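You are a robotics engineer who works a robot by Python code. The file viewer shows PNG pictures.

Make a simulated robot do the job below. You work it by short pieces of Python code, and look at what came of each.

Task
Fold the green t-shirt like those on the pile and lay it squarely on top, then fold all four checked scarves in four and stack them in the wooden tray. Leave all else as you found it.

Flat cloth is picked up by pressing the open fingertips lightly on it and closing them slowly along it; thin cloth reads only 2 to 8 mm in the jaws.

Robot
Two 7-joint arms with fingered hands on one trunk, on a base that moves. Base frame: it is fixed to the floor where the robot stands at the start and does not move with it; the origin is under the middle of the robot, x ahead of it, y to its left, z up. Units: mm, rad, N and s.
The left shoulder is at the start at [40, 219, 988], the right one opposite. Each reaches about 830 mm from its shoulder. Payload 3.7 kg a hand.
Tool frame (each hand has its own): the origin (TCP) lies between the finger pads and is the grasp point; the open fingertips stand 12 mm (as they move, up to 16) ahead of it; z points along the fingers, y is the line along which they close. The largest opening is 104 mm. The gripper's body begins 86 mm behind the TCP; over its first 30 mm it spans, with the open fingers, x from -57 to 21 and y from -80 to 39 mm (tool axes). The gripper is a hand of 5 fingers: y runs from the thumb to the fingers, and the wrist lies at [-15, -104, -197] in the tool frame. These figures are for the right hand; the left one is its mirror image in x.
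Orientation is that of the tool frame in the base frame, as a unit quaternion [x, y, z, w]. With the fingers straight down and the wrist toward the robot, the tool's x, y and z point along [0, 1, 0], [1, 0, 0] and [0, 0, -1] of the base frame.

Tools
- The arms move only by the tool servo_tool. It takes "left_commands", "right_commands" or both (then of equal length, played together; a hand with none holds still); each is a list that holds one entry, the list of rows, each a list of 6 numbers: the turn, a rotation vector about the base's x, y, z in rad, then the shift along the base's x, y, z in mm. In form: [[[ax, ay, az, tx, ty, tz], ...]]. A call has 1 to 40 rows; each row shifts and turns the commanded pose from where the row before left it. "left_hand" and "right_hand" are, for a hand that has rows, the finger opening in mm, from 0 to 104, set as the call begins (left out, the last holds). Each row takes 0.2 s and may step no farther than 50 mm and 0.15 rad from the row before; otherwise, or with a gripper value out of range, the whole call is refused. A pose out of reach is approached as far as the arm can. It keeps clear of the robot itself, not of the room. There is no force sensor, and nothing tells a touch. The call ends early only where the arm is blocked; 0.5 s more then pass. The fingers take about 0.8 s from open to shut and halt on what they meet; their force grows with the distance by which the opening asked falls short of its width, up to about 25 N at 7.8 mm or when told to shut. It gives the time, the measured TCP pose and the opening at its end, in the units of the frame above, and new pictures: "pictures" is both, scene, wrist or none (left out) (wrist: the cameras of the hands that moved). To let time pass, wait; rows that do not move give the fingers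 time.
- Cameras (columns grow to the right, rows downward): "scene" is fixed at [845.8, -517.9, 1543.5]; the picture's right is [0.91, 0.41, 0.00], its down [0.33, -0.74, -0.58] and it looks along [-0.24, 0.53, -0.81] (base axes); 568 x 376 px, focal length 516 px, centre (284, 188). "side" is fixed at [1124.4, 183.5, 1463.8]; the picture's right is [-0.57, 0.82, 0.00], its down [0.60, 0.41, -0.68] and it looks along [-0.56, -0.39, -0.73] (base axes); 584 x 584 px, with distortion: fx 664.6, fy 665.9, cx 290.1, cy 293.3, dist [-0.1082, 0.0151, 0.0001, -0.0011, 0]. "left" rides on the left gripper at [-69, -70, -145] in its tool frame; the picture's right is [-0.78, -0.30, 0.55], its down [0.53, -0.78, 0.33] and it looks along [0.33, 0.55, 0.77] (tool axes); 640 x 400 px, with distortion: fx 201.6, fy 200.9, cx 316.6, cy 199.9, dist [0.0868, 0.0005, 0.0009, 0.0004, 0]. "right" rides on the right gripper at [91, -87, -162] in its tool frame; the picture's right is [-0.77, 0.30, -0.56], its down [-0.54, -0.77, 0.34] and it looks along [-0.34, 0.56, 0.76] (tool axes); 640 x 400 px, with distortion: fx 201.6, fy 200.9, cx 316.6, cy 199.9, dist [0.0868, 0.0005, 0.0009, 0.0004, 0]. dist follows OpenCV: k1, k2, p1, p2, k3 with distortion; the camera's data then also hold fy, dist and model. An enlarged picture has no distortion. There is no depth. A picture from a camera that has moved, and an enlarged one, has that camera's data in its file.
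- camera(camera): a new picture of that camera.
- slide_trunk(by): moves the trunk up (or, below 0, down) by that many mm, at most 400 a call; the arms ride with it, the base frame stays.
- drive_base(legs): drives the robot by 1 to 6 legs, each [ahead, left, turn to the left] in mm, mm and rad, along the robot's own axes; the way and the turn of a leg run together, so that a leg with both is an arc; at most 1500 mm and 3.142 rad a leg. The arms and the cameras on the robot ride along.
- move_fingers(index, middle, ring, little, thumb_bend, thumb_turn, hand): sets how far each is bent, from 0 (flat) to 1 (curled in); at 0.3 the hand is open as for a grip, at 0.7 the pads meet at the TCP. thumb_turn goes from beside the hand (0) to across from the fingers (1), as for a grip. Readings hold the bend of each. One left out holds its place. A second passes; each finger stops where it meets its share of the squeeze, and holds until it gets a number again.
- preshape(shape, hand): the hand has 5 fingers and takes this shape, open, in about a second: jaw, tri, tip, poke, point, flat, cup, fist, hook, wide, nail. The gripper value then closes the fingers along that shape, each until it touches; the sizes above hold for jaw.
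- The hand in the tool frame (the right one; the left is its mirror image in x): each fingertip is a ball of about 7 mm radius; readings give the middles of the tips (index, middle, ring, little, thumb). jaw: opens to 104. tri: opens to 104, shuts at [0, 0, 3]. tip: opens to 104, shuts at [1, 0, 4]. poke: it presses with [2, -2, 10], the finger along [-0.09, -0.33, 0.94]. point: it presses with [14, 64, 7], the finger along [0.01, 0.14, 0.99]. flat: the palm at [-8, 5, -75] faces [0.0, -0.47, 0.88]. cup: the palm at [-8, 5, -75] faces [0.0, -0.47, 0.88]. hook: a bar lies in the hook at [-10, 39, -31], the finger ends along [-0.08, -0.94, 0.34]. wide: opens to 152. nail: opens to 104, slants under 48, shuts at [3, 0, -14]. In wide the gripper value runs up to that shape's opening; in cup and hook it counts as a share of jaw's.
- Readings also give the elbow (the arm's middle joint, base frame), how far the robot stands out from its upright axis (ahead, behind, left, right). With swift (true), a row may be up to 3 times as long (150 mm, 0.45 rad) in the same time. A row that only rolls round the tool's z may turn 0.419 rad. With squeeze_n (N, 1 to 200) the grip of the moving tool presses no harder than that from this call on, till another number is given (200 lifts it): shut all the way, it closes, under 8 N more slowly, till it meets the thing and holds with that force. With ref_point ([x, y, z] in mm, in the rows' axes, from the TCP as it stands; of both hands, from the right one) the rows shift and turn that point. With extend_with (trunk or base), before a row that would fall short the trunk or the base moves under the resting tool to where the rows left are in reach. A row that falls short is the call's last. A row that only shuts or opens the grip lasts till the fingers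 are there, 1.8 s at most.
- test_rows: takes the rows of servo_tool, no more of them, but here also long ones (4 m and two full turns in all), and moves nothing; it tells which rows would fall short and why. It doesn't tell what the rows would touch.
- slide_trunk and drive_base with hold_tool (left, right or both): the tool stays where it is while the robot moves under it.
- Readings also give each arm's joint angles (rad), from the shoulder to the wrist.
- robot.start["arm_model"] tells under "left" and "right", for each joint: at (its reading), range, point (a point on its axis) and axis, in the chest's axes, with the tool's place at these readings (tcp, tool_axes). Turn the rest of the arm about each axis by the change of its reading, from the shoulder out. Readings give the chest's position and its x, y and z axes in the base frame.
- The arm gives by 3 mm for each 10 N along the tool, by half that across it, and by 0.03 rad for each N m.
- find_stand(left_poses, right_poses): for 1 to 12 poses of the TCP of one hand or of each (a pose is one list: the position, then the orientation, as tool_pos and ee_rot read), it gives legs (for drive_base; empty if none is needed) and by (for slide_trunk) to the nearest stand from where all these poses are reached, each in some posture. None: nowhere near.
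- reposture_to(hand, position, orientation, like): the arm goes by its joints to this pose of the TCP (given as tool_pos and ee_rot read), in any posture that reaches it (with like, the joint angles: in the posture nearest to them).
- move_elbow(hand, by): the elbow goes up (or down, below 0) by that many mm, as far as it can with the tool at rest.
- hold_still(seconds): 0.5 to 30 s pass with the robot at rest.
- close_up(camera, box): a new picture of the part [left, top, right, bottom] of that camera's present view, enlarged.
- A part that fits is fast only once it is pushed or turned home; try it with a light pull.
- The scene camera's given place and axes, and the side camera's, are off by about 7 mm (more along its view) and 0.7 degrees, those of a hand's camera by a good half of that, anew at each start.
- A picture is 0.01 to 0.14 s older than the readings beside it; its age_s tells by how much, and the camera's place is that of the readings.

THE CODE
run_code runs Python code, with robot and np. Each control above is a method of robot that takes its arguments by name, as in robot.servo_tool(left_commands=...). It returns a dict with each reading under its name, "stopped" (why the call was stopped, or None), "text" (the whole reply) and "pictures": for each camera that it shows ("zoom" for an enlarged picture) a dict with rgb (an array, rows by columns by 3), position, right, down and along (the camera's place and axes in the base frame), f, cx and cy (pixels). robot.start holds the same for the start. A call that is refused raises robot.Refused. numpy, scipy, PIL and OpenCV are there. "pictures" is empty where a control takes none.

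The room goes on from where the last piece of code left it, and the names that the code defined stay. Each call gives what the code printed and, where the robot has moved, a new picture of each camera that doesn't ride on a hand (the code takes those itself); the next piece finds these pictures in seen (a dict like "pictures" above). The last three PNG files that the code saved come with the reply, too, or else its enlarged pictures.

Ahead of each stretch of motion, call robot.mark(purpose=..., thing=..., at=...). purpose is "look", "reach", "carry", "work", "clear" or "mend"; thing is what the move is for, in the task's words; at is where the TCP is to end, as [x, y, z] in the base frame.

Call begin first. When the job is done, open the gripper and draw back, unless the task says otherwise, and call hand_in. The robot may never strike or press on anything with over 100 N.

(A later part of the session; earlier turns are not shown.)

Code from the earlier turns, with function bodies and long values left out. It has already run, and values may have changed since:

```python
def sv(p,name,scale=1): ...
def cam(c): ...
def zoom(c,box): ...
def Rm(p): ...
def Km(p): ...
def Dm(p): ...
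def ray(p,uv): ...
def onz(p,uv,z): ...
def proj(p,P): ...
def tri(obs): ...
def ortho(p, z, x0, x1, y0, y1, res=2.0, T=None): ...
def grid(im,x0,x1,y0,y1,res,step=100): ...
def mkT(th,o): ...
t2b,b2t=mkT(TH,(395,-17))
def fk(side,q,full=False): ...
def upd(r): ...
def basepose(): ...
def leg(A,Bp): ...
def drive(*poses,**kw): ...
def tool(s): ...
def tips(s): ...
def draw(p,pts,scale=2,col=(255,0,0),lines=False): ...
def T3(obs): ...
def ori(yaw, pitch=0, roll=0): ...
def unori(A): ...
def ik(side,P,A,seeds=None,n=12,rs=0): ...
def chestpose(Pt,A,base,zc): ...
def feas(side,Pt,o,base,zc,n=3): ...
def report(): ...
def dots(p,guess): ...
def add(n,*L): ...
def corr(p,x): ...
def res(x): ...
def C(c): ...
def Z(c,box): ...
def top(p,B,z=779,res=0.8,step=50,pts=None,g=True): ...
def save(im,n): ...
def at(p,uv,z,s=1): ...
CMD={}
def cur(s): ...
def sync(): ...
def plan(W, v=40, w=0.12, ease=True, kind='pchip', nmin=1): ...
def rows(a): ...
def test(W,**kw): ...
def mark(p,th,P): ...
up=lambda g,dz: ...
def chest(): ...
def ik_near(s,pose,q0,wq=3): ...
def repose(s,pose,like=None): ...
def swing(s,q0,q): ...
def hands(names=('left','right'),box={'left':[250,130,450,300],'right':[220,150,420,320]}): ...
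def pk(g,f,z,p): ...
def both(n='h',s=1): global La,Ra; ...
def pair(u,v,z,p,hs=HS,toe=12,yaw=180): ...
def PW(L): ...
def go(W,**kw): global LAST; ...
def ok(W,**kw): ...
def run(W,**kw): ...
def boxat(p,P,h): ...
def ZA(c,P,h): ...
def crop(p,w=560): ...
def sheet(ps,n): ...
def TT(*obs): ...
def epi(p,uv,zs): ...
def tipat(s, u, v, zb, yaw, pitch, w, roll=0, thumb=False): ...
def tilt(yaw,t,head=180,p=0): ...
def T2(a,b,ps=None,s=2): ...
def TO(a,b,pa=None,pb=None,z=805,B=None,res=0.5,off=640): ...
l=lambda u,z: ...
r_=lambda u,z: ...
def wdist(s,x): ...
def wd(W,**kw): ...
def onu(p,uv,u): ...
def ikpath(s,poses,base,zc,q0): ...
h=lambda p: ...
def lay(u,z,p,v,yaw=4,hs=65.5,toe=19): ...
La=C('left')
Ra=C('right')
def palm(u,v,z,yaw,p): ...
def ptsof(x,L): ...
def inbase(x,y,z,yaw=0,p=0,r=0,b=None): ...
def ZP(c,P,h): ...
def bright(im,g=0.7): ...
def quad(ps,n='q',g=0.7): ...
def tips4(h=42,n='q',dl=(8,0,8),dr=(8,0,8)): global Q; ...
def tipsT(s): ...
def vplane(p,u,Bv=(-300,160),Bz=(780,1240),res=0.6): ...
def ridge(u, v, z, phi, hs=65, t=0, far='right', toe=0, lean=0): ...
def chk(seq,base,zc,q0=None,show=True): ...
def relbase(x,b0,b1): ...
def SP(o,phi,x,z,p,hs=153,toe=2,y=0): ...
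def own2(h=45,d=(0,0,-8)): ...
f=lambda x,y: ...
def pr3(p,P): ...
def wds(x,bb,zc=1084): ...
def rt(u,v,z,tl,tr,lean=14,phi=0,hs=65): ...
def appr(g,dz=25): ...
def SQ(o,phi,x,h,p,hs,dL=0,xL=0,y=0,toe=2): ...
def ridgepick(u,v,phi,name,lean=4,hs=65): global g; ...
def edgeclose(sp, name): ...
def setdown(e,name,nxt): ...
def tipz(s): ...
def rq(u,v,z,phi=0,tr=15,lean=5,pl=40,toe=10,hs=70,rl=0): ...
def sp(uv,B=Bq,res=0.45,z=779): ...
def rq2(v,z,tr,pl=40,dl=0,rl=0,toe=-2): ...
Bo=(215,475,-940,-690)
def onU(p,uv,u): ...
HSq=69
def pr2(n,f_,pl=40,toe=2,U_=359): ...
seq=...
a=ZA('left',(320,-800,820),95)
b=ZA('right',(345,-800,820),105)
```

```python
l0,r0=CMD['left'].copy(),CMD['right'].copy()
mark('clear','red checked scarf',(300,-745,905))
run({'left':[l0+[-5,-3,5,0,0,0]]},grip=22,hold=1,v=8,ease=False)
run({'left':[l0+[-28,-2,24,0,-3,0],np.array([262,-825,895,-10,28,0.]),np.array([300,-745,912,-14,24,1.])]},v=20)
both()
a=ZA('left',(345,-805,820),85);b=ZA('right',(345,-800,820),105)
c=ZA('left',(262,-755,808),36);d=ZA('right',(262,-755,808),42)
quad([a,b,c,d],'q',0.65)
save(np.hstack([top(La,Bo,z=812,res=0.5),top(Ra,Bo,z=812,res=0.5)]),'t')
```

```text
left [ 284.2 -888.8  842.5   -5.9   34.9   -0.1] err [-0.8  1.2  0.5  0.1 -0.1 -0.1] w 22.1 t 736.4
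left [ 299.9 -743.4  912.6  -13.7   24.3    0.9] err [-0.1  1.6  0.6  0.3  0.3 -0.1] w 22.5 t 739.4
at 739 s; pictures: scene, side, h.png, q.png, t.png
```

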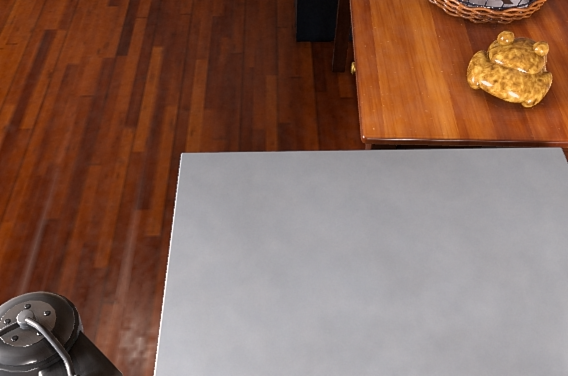

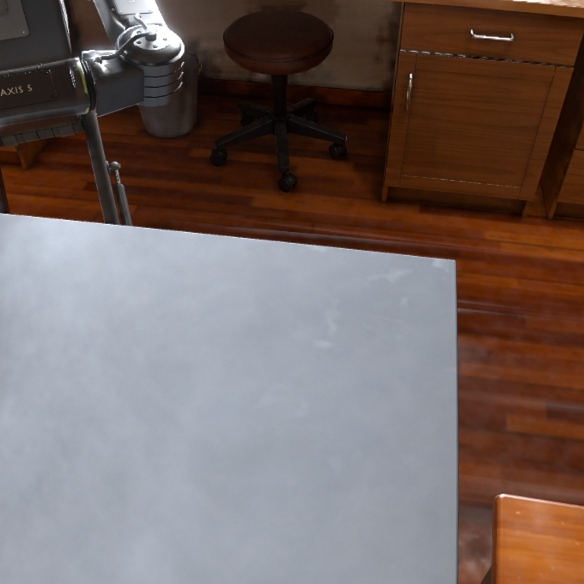

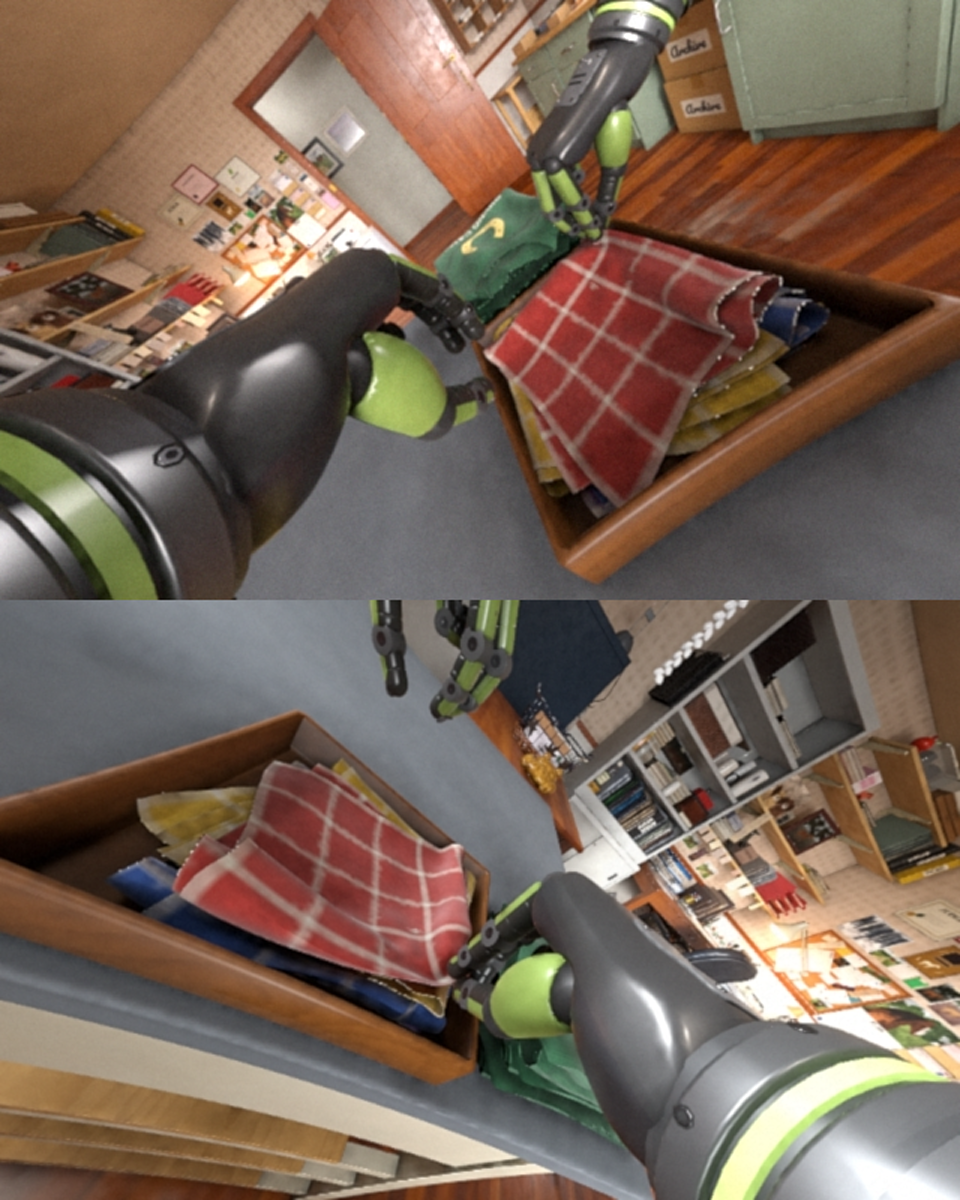

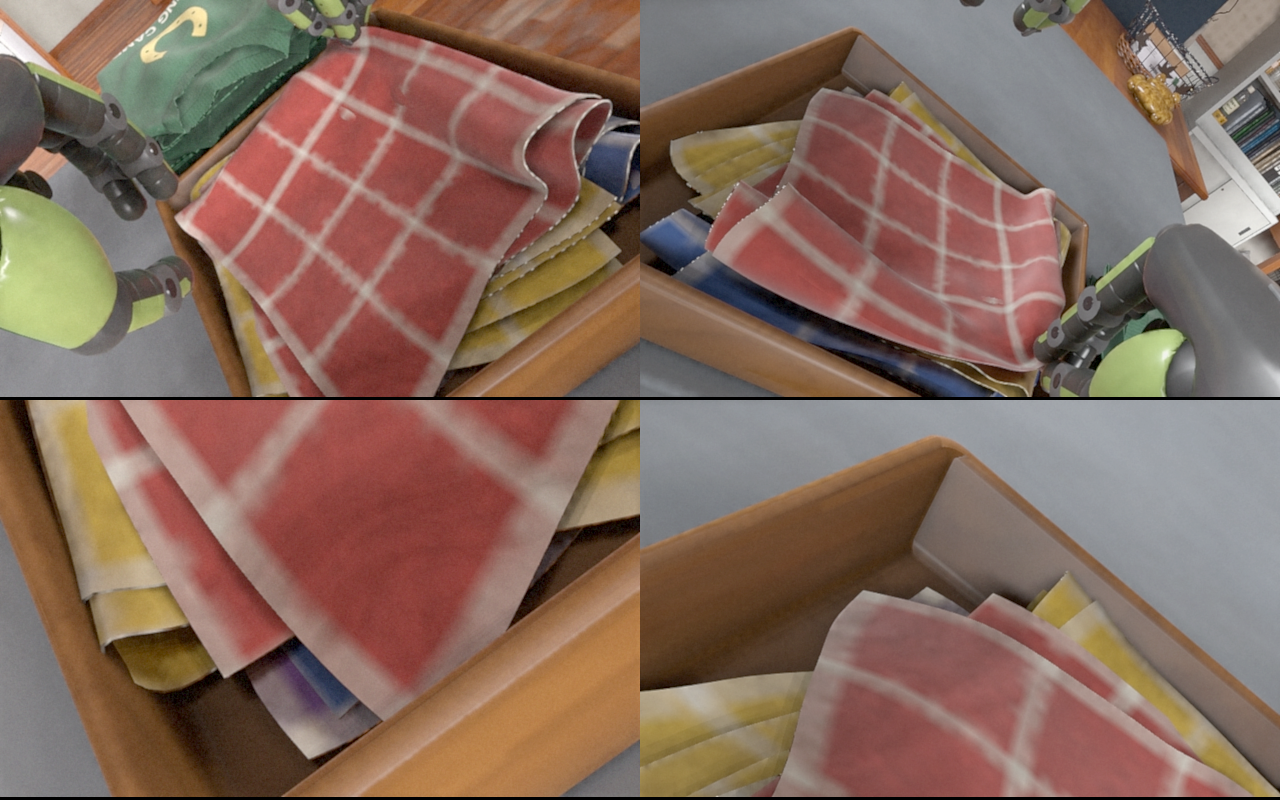

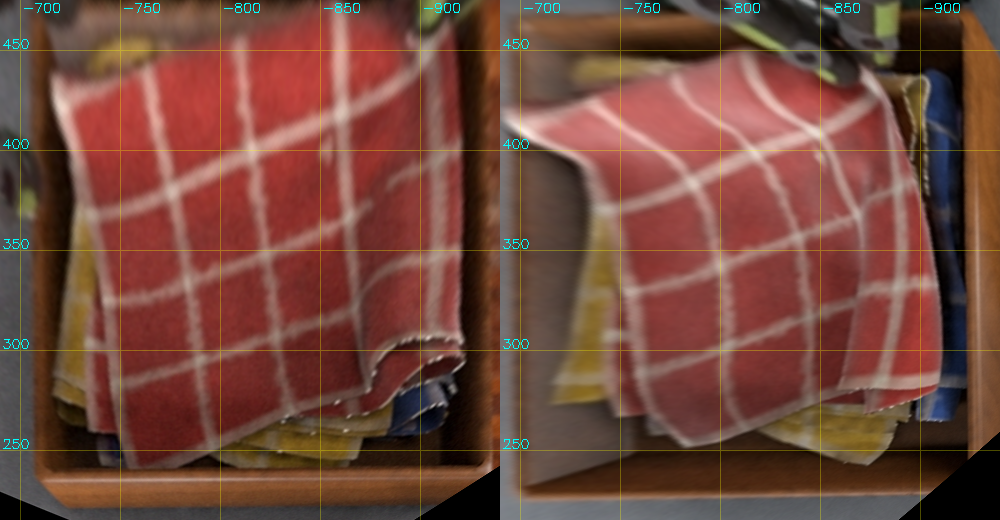

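```python
print('top far corner',TT((a,(178,217)),(b,(410,190))))
print('k1 far',TT((a,(222,175)),(b,(416,225))))
print('k2 far',TT((a,(262,124)),(b,(417,262))))
print('inner near',TT((c,(225,277)),(d,(352,193))))
print('outer near',b2t(onz(d,np.array((222,191.)),797)).round(1))
g_=ZA('left',(410,-745,828),30);h_=ZA('right',(410,-745,828),42)
quad([g_,h_],'q',0.7)
```

```text
top far corner (array([ 407.9, -725.6,  829.5]), [1.0, 1.0])
k1 far (array([ 418.4, -765.2,  828. ]), [2.0, 2.0])
k2 far (array([ 423.1, -808.8,  833.4]), [0.8, 0.8])
inner near (array([ 264.2, -732. ,  801.8]), [0.7, 0.7])
outer near [[ 245.6 -763.1  797. ]]
at 739 s; pictures: q.png
```

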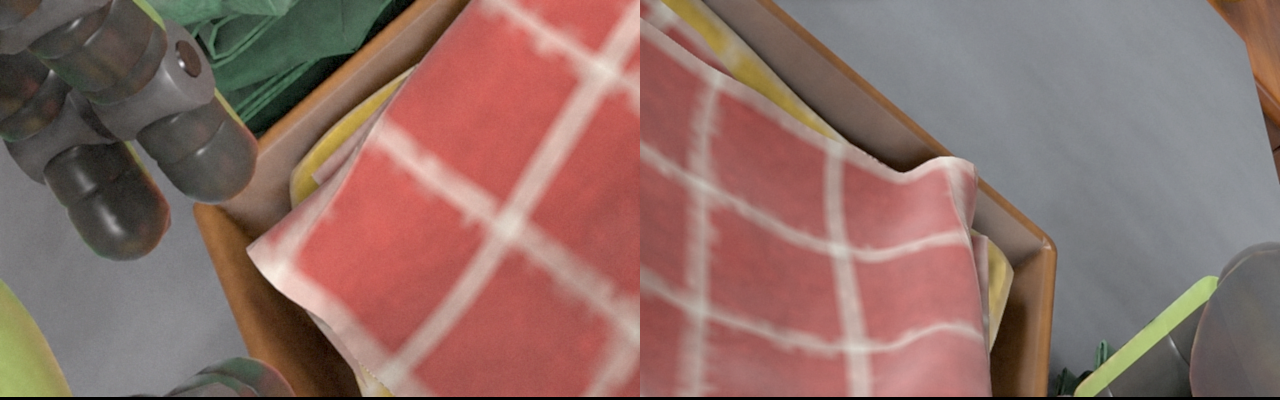

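```python
gq=np.array([408,-740,827.5,0,22,0.])
mark('mend','red checked scarf',gq)
run({'left':[gq+[-10,0,38,-4,2,0],gq]},grip=18,v=18)
c0=ZA('left',(410,-742,824),34);d0=ZA('right',(410,-742,824),42)
run({'left':[gq]},grip=0,sq=6,hold=3)
c1=ZA('left',(410,-742,824),34);d1=ZA('right',(410,-742,824),42)
quad([c0,d0,c1,d1],'q',0.7)
```

```text
left [ 407.8 -739.4  827.8    0.1   22.    -0.3] err [-0.2  0.6  0.3  0.1 -0.  -0.3] w 17.2 t 741.6
left [ 407.5 -739.3  828.     0.    22.1   -0.2] err [-0.5  0.7  0.5  0.   0.1 -0.2] w 0.0 t 743.1
at 743 s; pictures: scene, side, q.png
```

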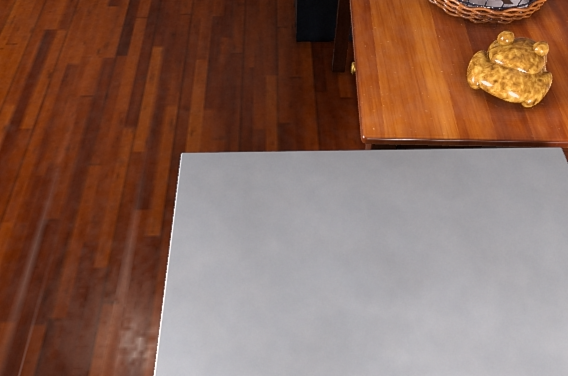

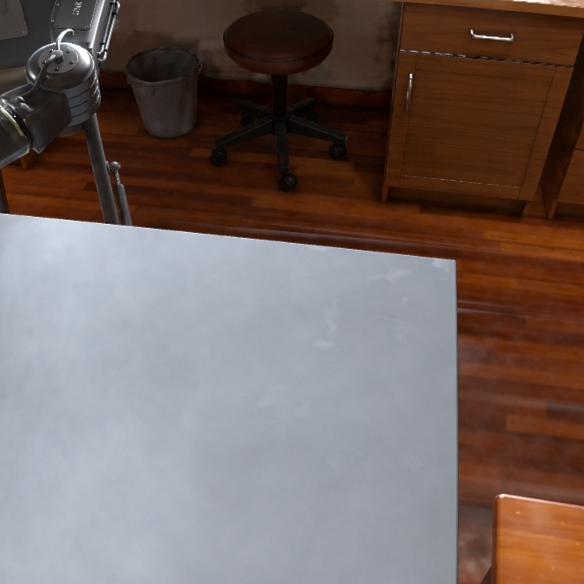

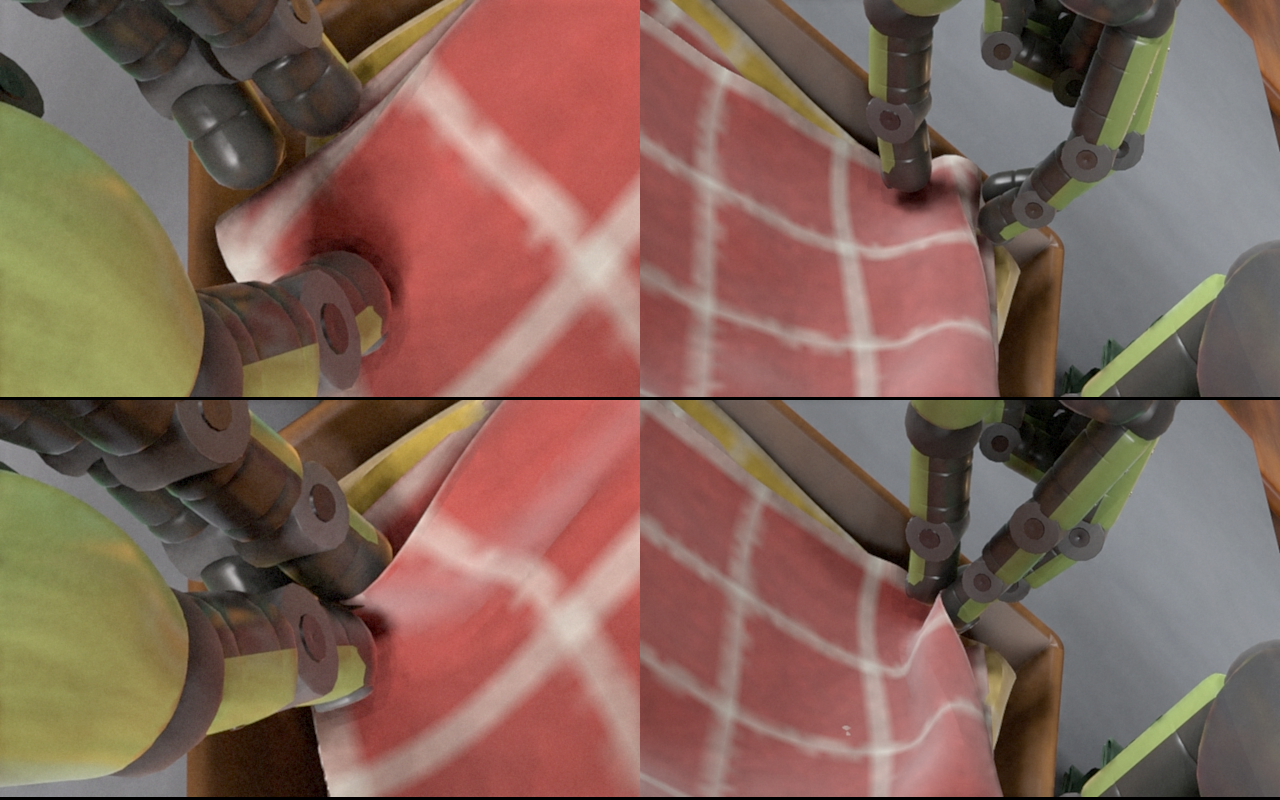

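```python
g3=gq+[12,1,8,-4,0,0]
run({'left':[g3]},v=6)
both()
b=ZA('right',(345,-800,820),105);d=ZA('right',(262,-755,808),42)
quad([b,d],'q',0.65)
save(top(Ra,Bo,z=806,res=0.4),'t')
```

```text
left [ 419.6 -738.8  836.7   -3.8   22.1   -0.1] err [-0.4  0.2  1.2  0.2  0.1 -0.1] w 0.0 t 744.8
at 745 s; pictures: scene, side, h.png, q.png, t.png
```

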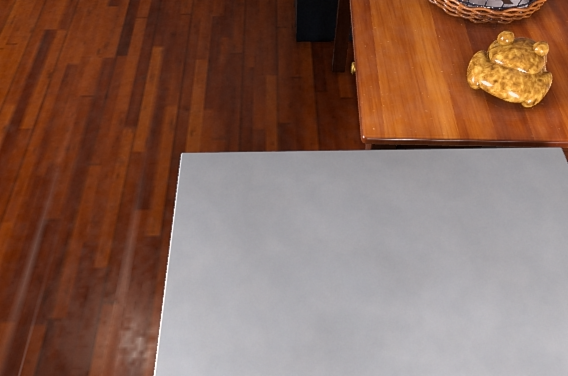

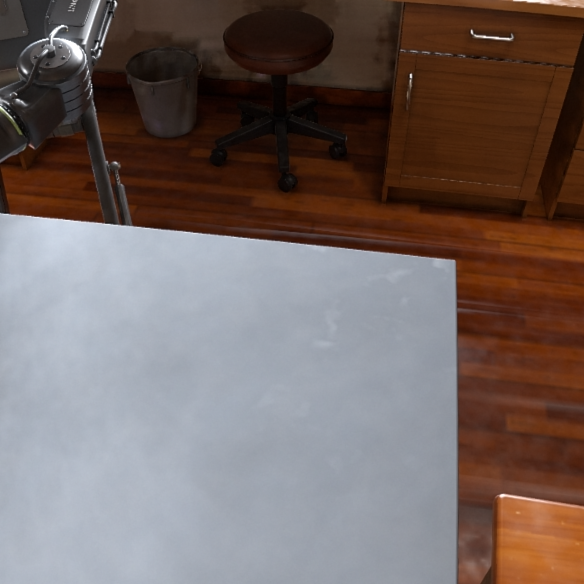

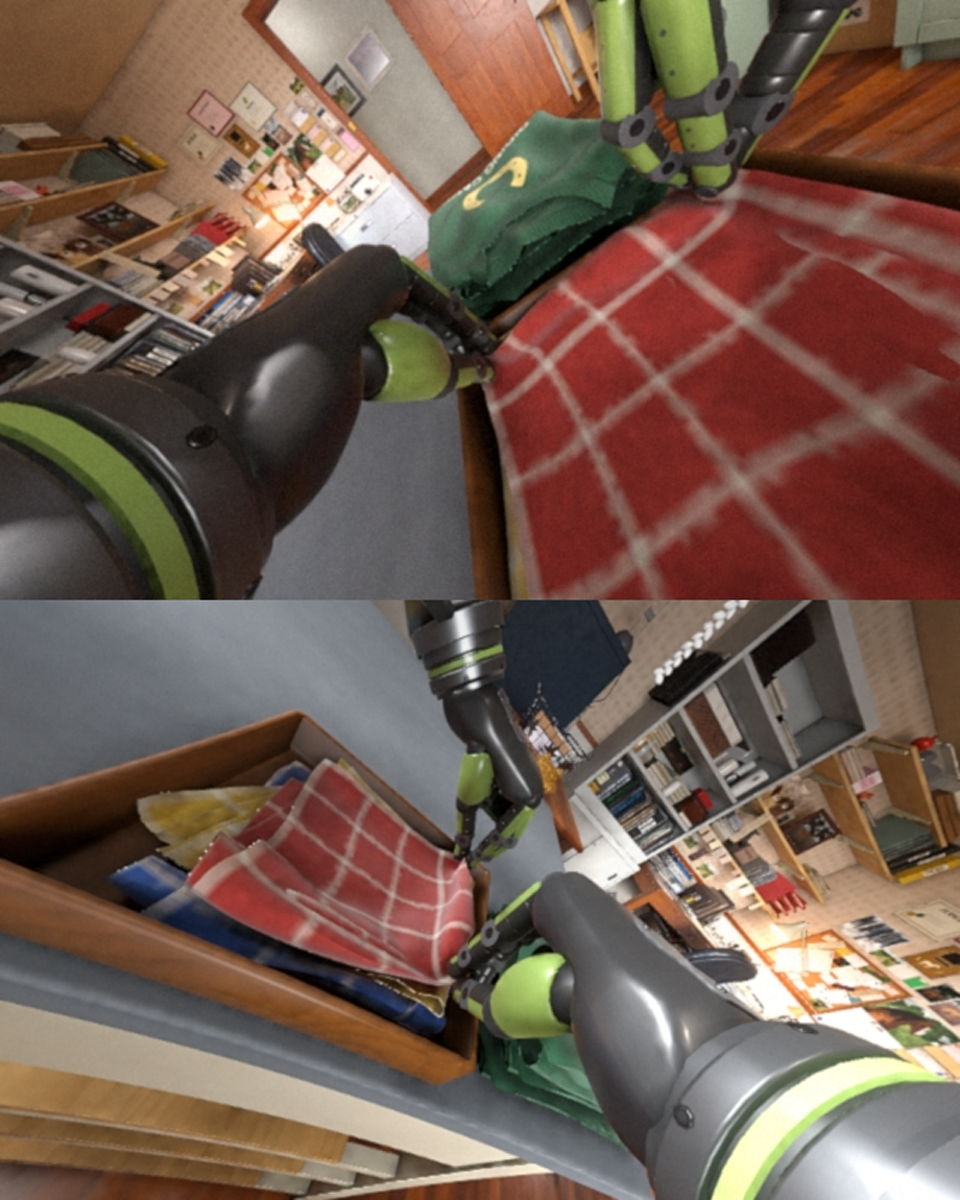

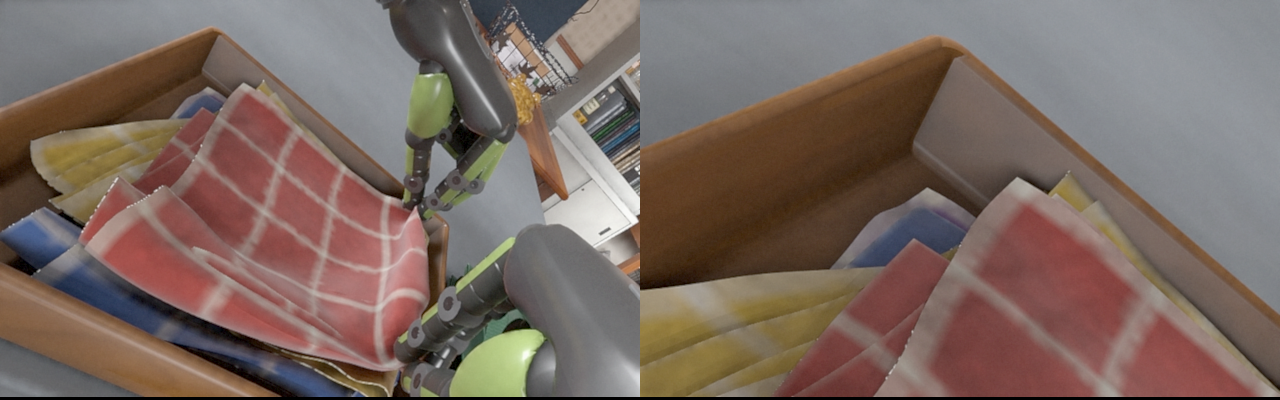

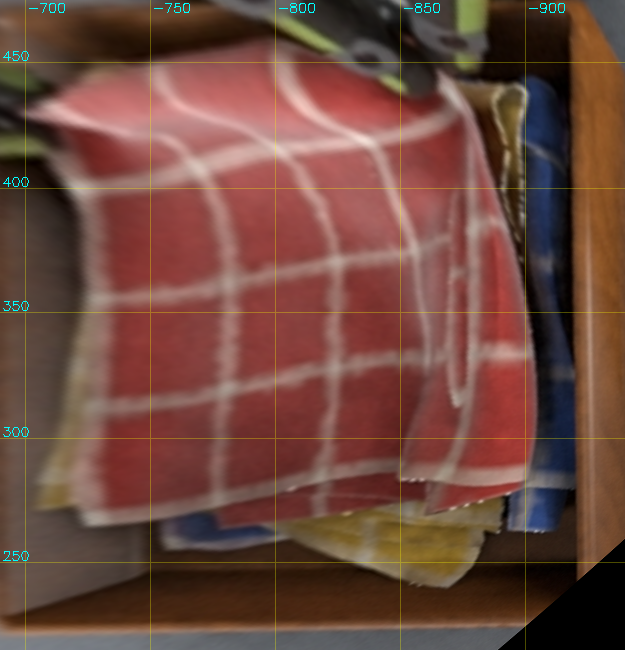

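```python
r0=CMD['right'].copy()
mark('clear','red checked scarf',(385,-925,935))
run({'right':[r0+[0,-4,2,0,0,0]]},grip=26,hold=2,v=8,ease=False)
run({'right':[r0+[-6,-12,45,-4,-3,0],np.array([385,-925,935,72,10,-5.])]},v=24)
both()
b=ZA('right',(345,-810,815),85);d=ZA('right',(262,-755,808),36);a=ZA('left',(400,-850,825),90);e_=ZA('right',(425,-880,825),45)
quad([b,d,a,e_],'q',0.65)
save(top(Ra,Bo,z=806,res=0.4),'t')
```

```text
right [ 429.1 -892.9  848.3   89.9   18.2   -4.9] err [-0.9  0.1  1.3 -0.1  0.2  0.1] w 26.0 t 745.9
right [ 383.5 -925.   936.1   72.1   10.    -5.3] err [-1.5 -0.   1.1  0.1  0.  -0.3] w 26.7 t 747.6
at 748 s; pictures: scene, side, h.png, q.png, t.png
```

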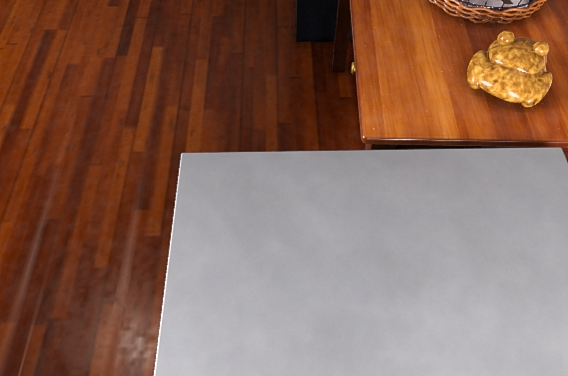

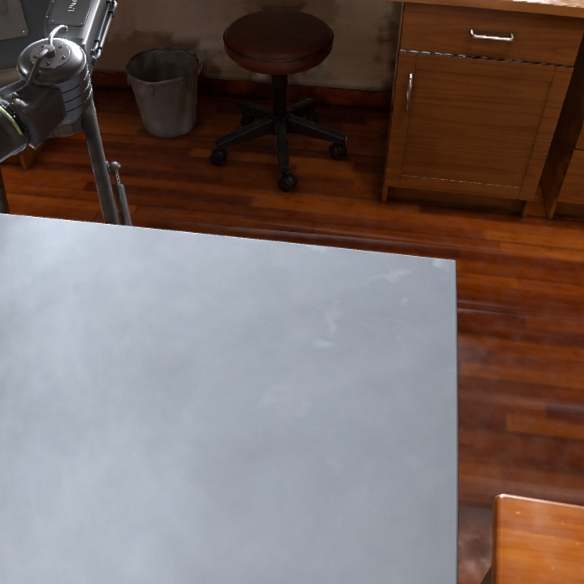

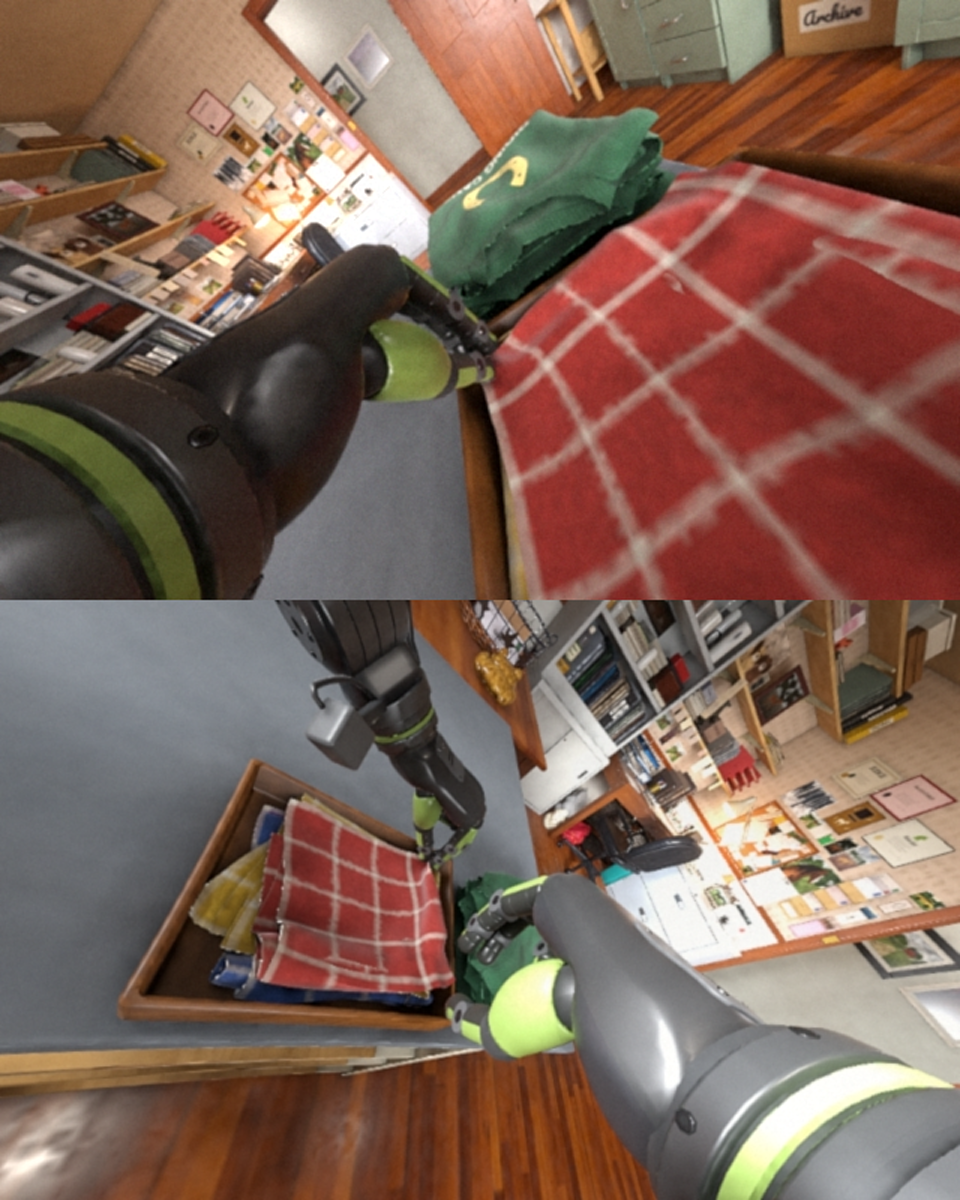

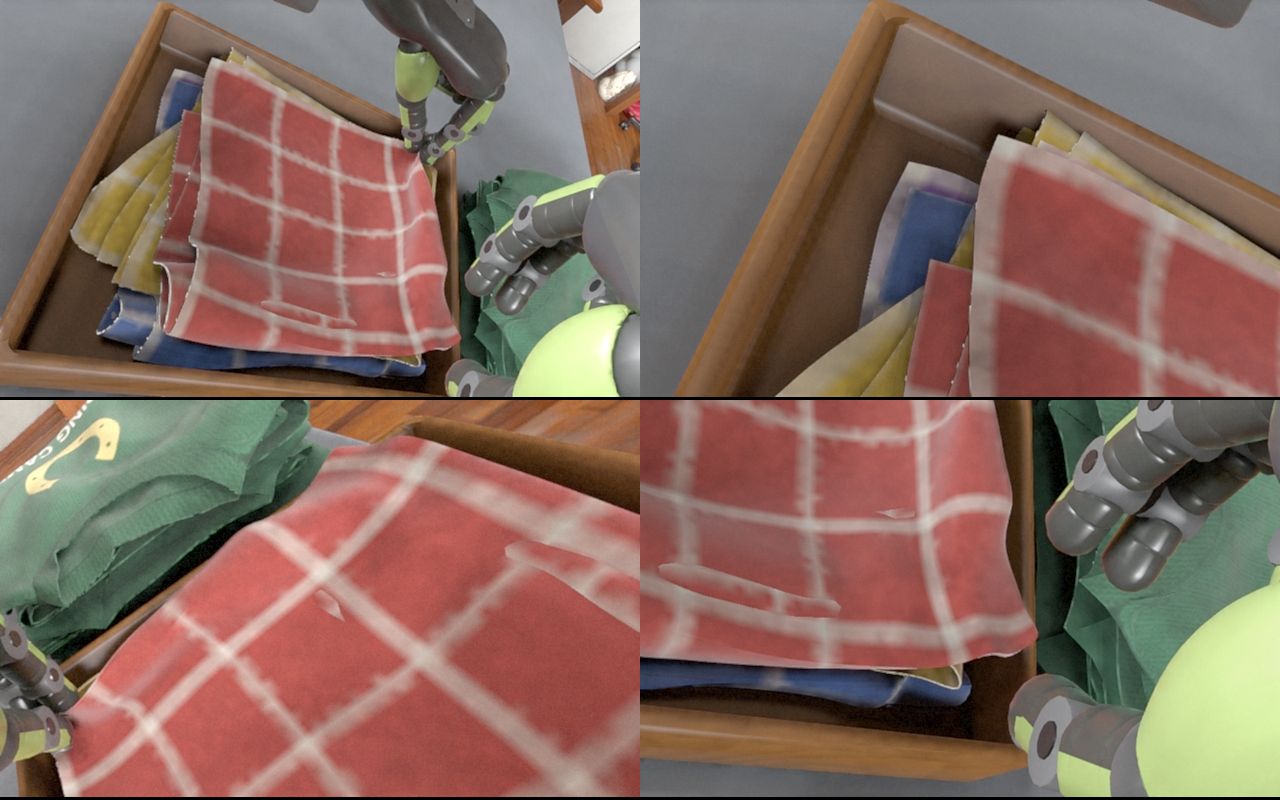

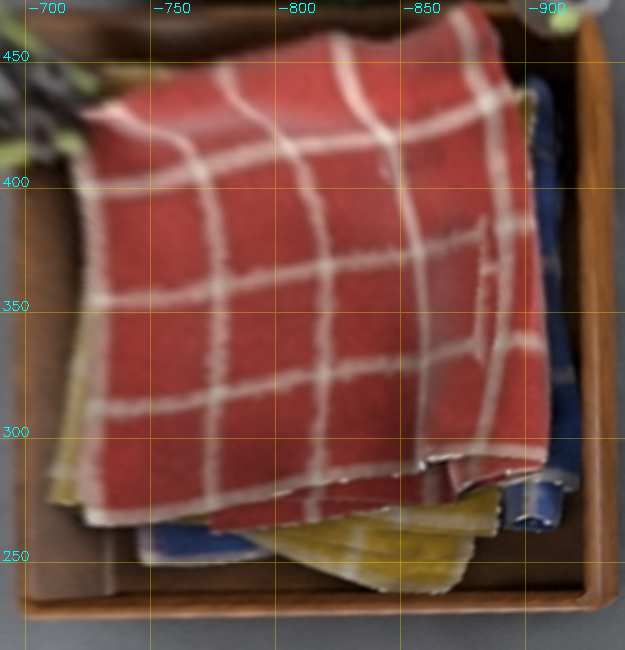

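```python
report()
both()
save(Ra['rgb'],'r.png') if False else None
import inspect
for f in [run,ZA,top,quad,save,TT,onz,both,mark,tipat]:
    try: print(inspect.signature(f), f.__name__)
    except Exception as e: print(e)
print(g3, CMD)
```

```text
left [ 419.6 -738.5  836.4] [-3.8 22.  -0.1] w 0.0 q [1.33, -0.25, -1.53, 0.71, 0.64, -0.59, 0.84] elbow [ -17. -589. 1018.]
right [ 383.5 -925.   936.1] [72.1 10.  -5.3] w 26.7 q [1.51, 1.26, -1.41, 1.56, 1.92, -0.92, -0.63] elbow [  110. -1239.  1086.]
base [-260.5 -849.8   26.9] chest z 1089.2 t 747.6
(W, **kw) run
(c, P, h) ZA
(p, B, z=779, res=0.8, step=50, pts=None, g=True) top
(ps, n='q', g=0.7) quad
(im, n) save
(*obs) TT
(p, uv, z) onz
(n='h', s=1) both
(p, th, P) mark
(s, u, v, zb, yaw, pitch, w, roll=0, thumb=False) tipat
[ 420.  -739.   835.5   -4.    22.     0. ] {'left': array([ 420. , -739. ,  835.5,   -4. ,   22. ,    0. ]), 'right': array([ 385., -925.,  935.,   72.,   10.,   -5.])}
at 748 s; pictures: h.png
```

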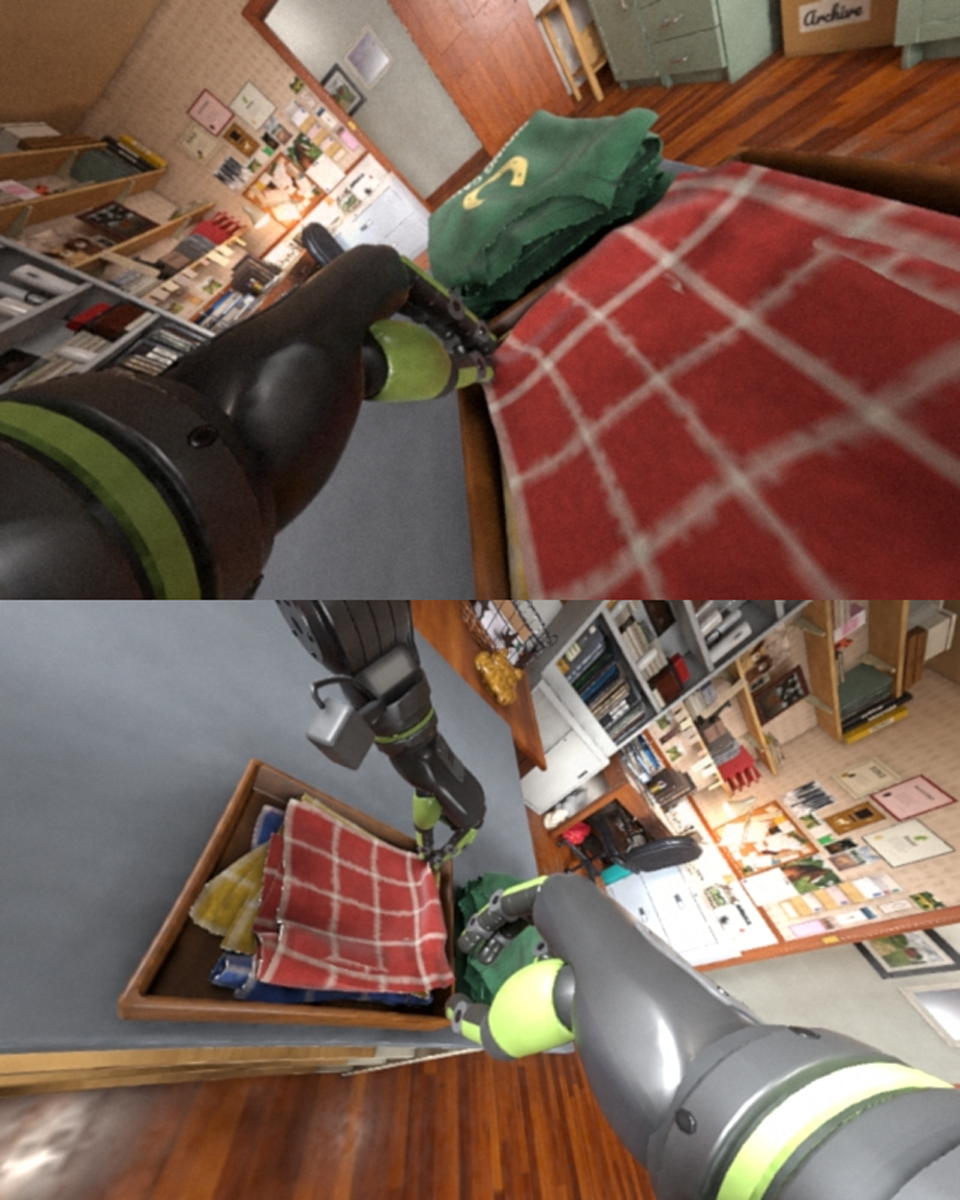

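```python
z1=ZA('right',(345,-815,808),135)
z2=ZA('right',(262,-755,808),42)
print(type(z1))
save(z1['rgb'],'a.png'); save(z2['rgb'],'b.png')
save(top(Ra,Bo,z=810),'c.png')
```

```text
<class 'dict'>
at 748 s; pictures: a.png.png, b.png.png, c.png.png
```

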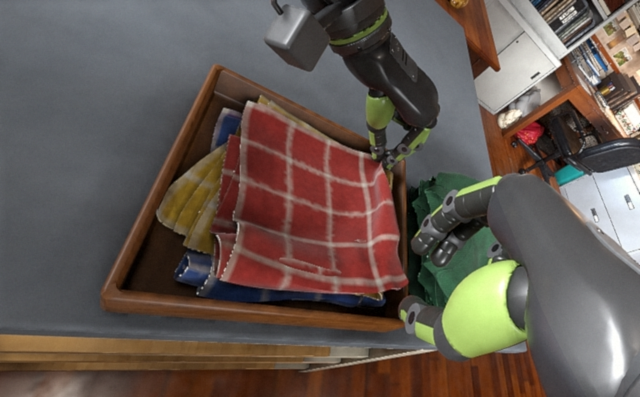

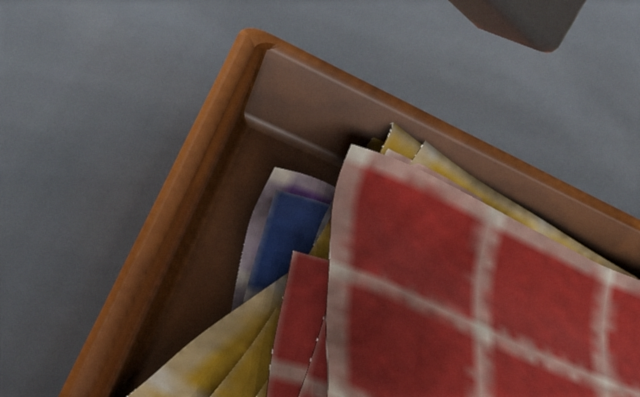

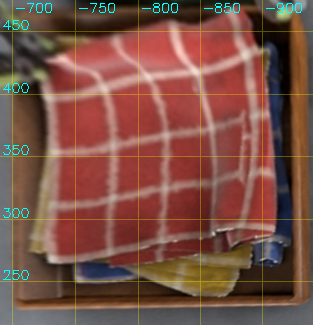

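```python
z3=ZA('right',(290,-885,815),40)
save(z3['rgb'],'a')
z4=ZA('right',(440,-885,830),40)
save(z4['rgb'],'b')
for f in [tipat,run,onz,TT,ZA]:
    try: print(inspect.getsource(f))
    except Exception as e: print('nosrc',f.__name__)
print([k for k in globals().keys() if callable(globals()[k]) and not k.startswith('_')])
print(tipat('left',292,-886,812,-2,42,20,thumb=True))
print(b2t(np.array(z3['position'])))
```

```text
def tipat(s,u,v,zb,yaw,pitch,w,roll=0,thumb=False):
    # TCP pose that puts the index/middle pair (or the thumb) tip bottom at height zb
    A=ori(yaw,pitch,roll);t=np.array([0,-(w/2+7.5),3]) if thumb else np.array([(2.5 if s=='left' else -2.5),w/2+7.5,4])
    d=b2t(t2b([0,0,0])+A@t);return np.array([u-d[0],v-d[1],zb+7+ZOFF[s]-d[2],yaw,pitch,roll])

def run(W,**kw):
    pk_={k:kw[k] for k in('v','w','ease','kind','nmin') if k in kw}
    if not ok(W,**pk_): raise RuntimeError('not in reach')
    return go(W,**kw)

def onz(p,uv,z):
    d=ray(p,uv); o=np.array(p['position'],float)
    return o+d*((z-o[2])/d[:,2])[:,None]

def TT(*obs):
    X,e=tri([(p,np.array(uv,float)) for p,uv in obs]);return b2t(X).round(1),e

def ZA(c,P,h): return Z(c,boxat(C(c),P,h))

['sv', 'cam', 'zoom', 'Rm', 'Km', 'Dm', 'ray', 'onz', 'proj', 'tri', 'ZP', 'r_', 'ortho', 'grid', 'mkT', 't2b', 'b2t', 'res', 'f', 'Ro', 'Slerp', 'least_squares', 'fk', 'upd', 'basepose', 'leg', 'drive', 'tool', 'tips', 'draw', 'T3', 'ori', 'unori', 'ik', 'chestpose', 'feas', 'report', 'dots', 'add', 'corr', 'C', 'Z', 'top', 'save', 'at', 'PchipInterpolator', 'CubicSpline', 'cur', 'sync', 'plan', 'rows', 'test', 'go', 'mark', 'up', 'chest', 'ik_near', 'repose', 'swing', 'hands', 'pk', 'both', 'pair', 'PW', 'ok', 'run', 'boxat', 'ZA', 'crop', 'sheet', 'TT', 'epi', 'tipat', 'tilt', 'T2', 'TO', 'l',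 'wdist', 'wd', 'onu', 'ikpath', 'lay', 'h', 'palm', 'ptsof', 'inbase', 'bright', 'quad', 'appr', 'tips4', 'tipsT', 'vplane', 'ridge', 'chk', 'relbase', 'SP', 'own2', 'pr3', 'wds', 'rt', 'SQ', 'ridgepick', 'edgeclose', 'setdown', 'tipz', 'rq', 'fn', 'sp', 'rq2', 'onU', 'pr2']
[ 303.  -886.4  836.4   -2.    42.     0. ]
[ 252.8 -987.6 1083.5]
at 748 s; pictures: a.png, b.png
```

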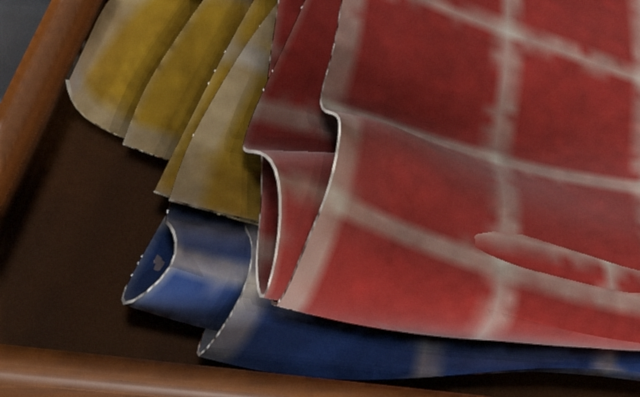

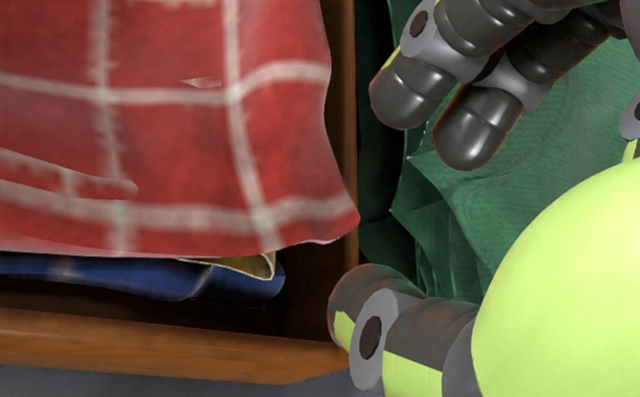

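```python
Ra0=Ra; z30=z3
W=[up(g3,38),np.array([340,-765,886,-3,30,0.]),np.array([275,-845,876,-2,38,0.]),np.array([266,-878,860,-2,40,0.])]
print(ok({'left':W}))
mark('clear','red scarf',up(g3,38))
run({'left':[g3+np.array([2,0,5,0,0,0])]},grip=16,hold=1)
run({'left':[g3+np.array([2,0,36,0,0,0])]})
both()
report()
```

```text
True
left [ 421.2 -738.9  841.5   -3.8   22.    -0.1] err [-0.8  0.1  1.   0.2 -0.  -0.1] w 17.0 t 748.4
left [ 421.1 -738.6  872.1   -3.8   22.    -0.1] err [-0.9  0.4  0.6  0.2 -0.  -0.1] w 17.2 t 749.3
left [ 421.1 -738.6  872.1] [-3.8 22.  -0.1] w 17.2 q [1.39, -0.23, -1.49, 0.76, 0.69, -0.65, 0.8] elbow [ -15. -583. 1036.]
right [ 383.5 -925.2  936.1] [72.2 10.  -5.1] w 26.7 q [1.51, 1.26, -1.41, 1.56, 1.92, -0.92, -0.63] elbow [  110. -1239.  1086.]
base [-260.5 -849.8   26.9] chest z 1089.2 t 749.3
at 749 s; pictures: scene, side, h.png
```

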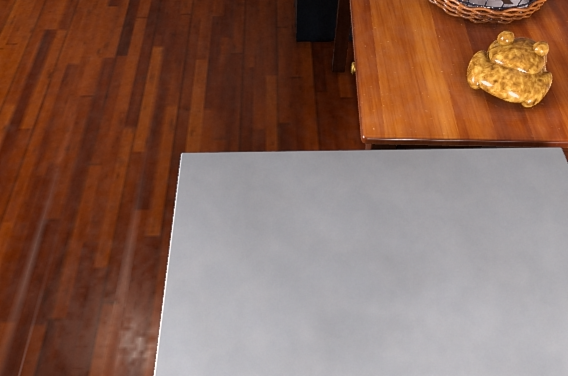

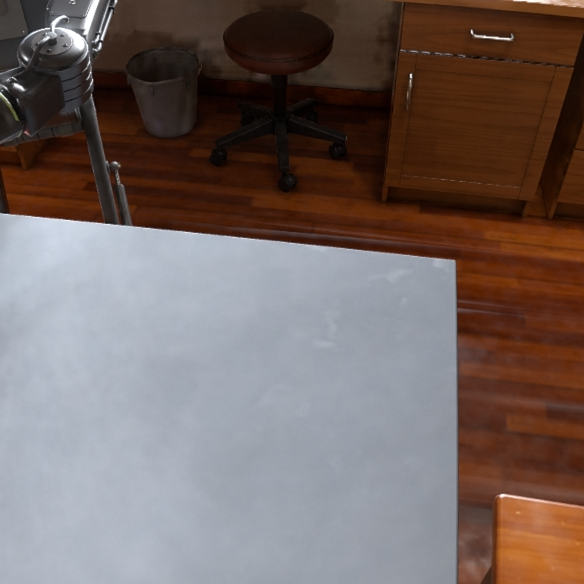

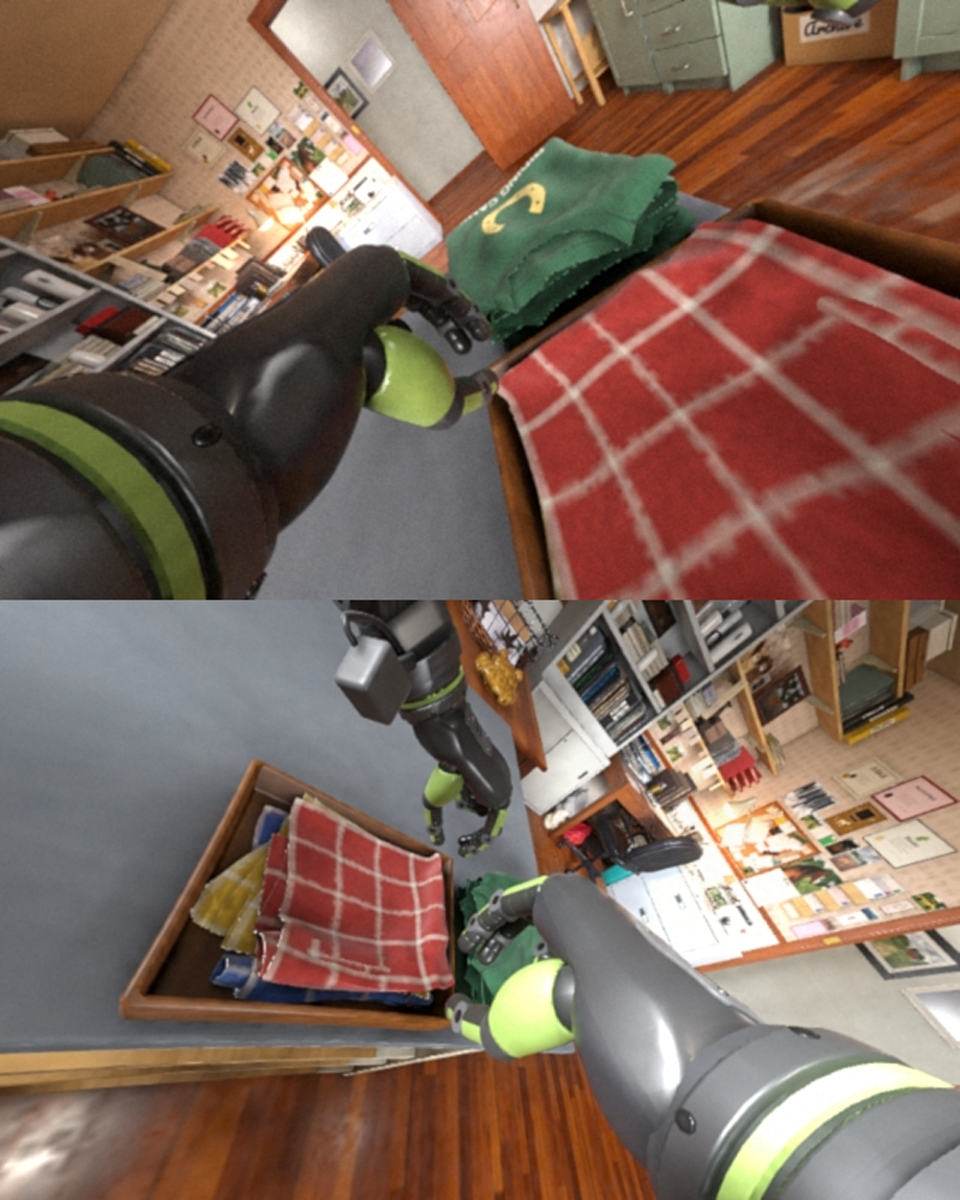

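```python
z1=ZA('right',(345,-815,808),110)
z2=ZA('right',(270,-760,808),42)
save(z1['rgb'],'a'); save(z2['rgb'],'b')
save(top(Ra,Bo,z=810,res=0.4),'c')
```

```text
at 749 s; pictures: a.png, b.png, c.png
```

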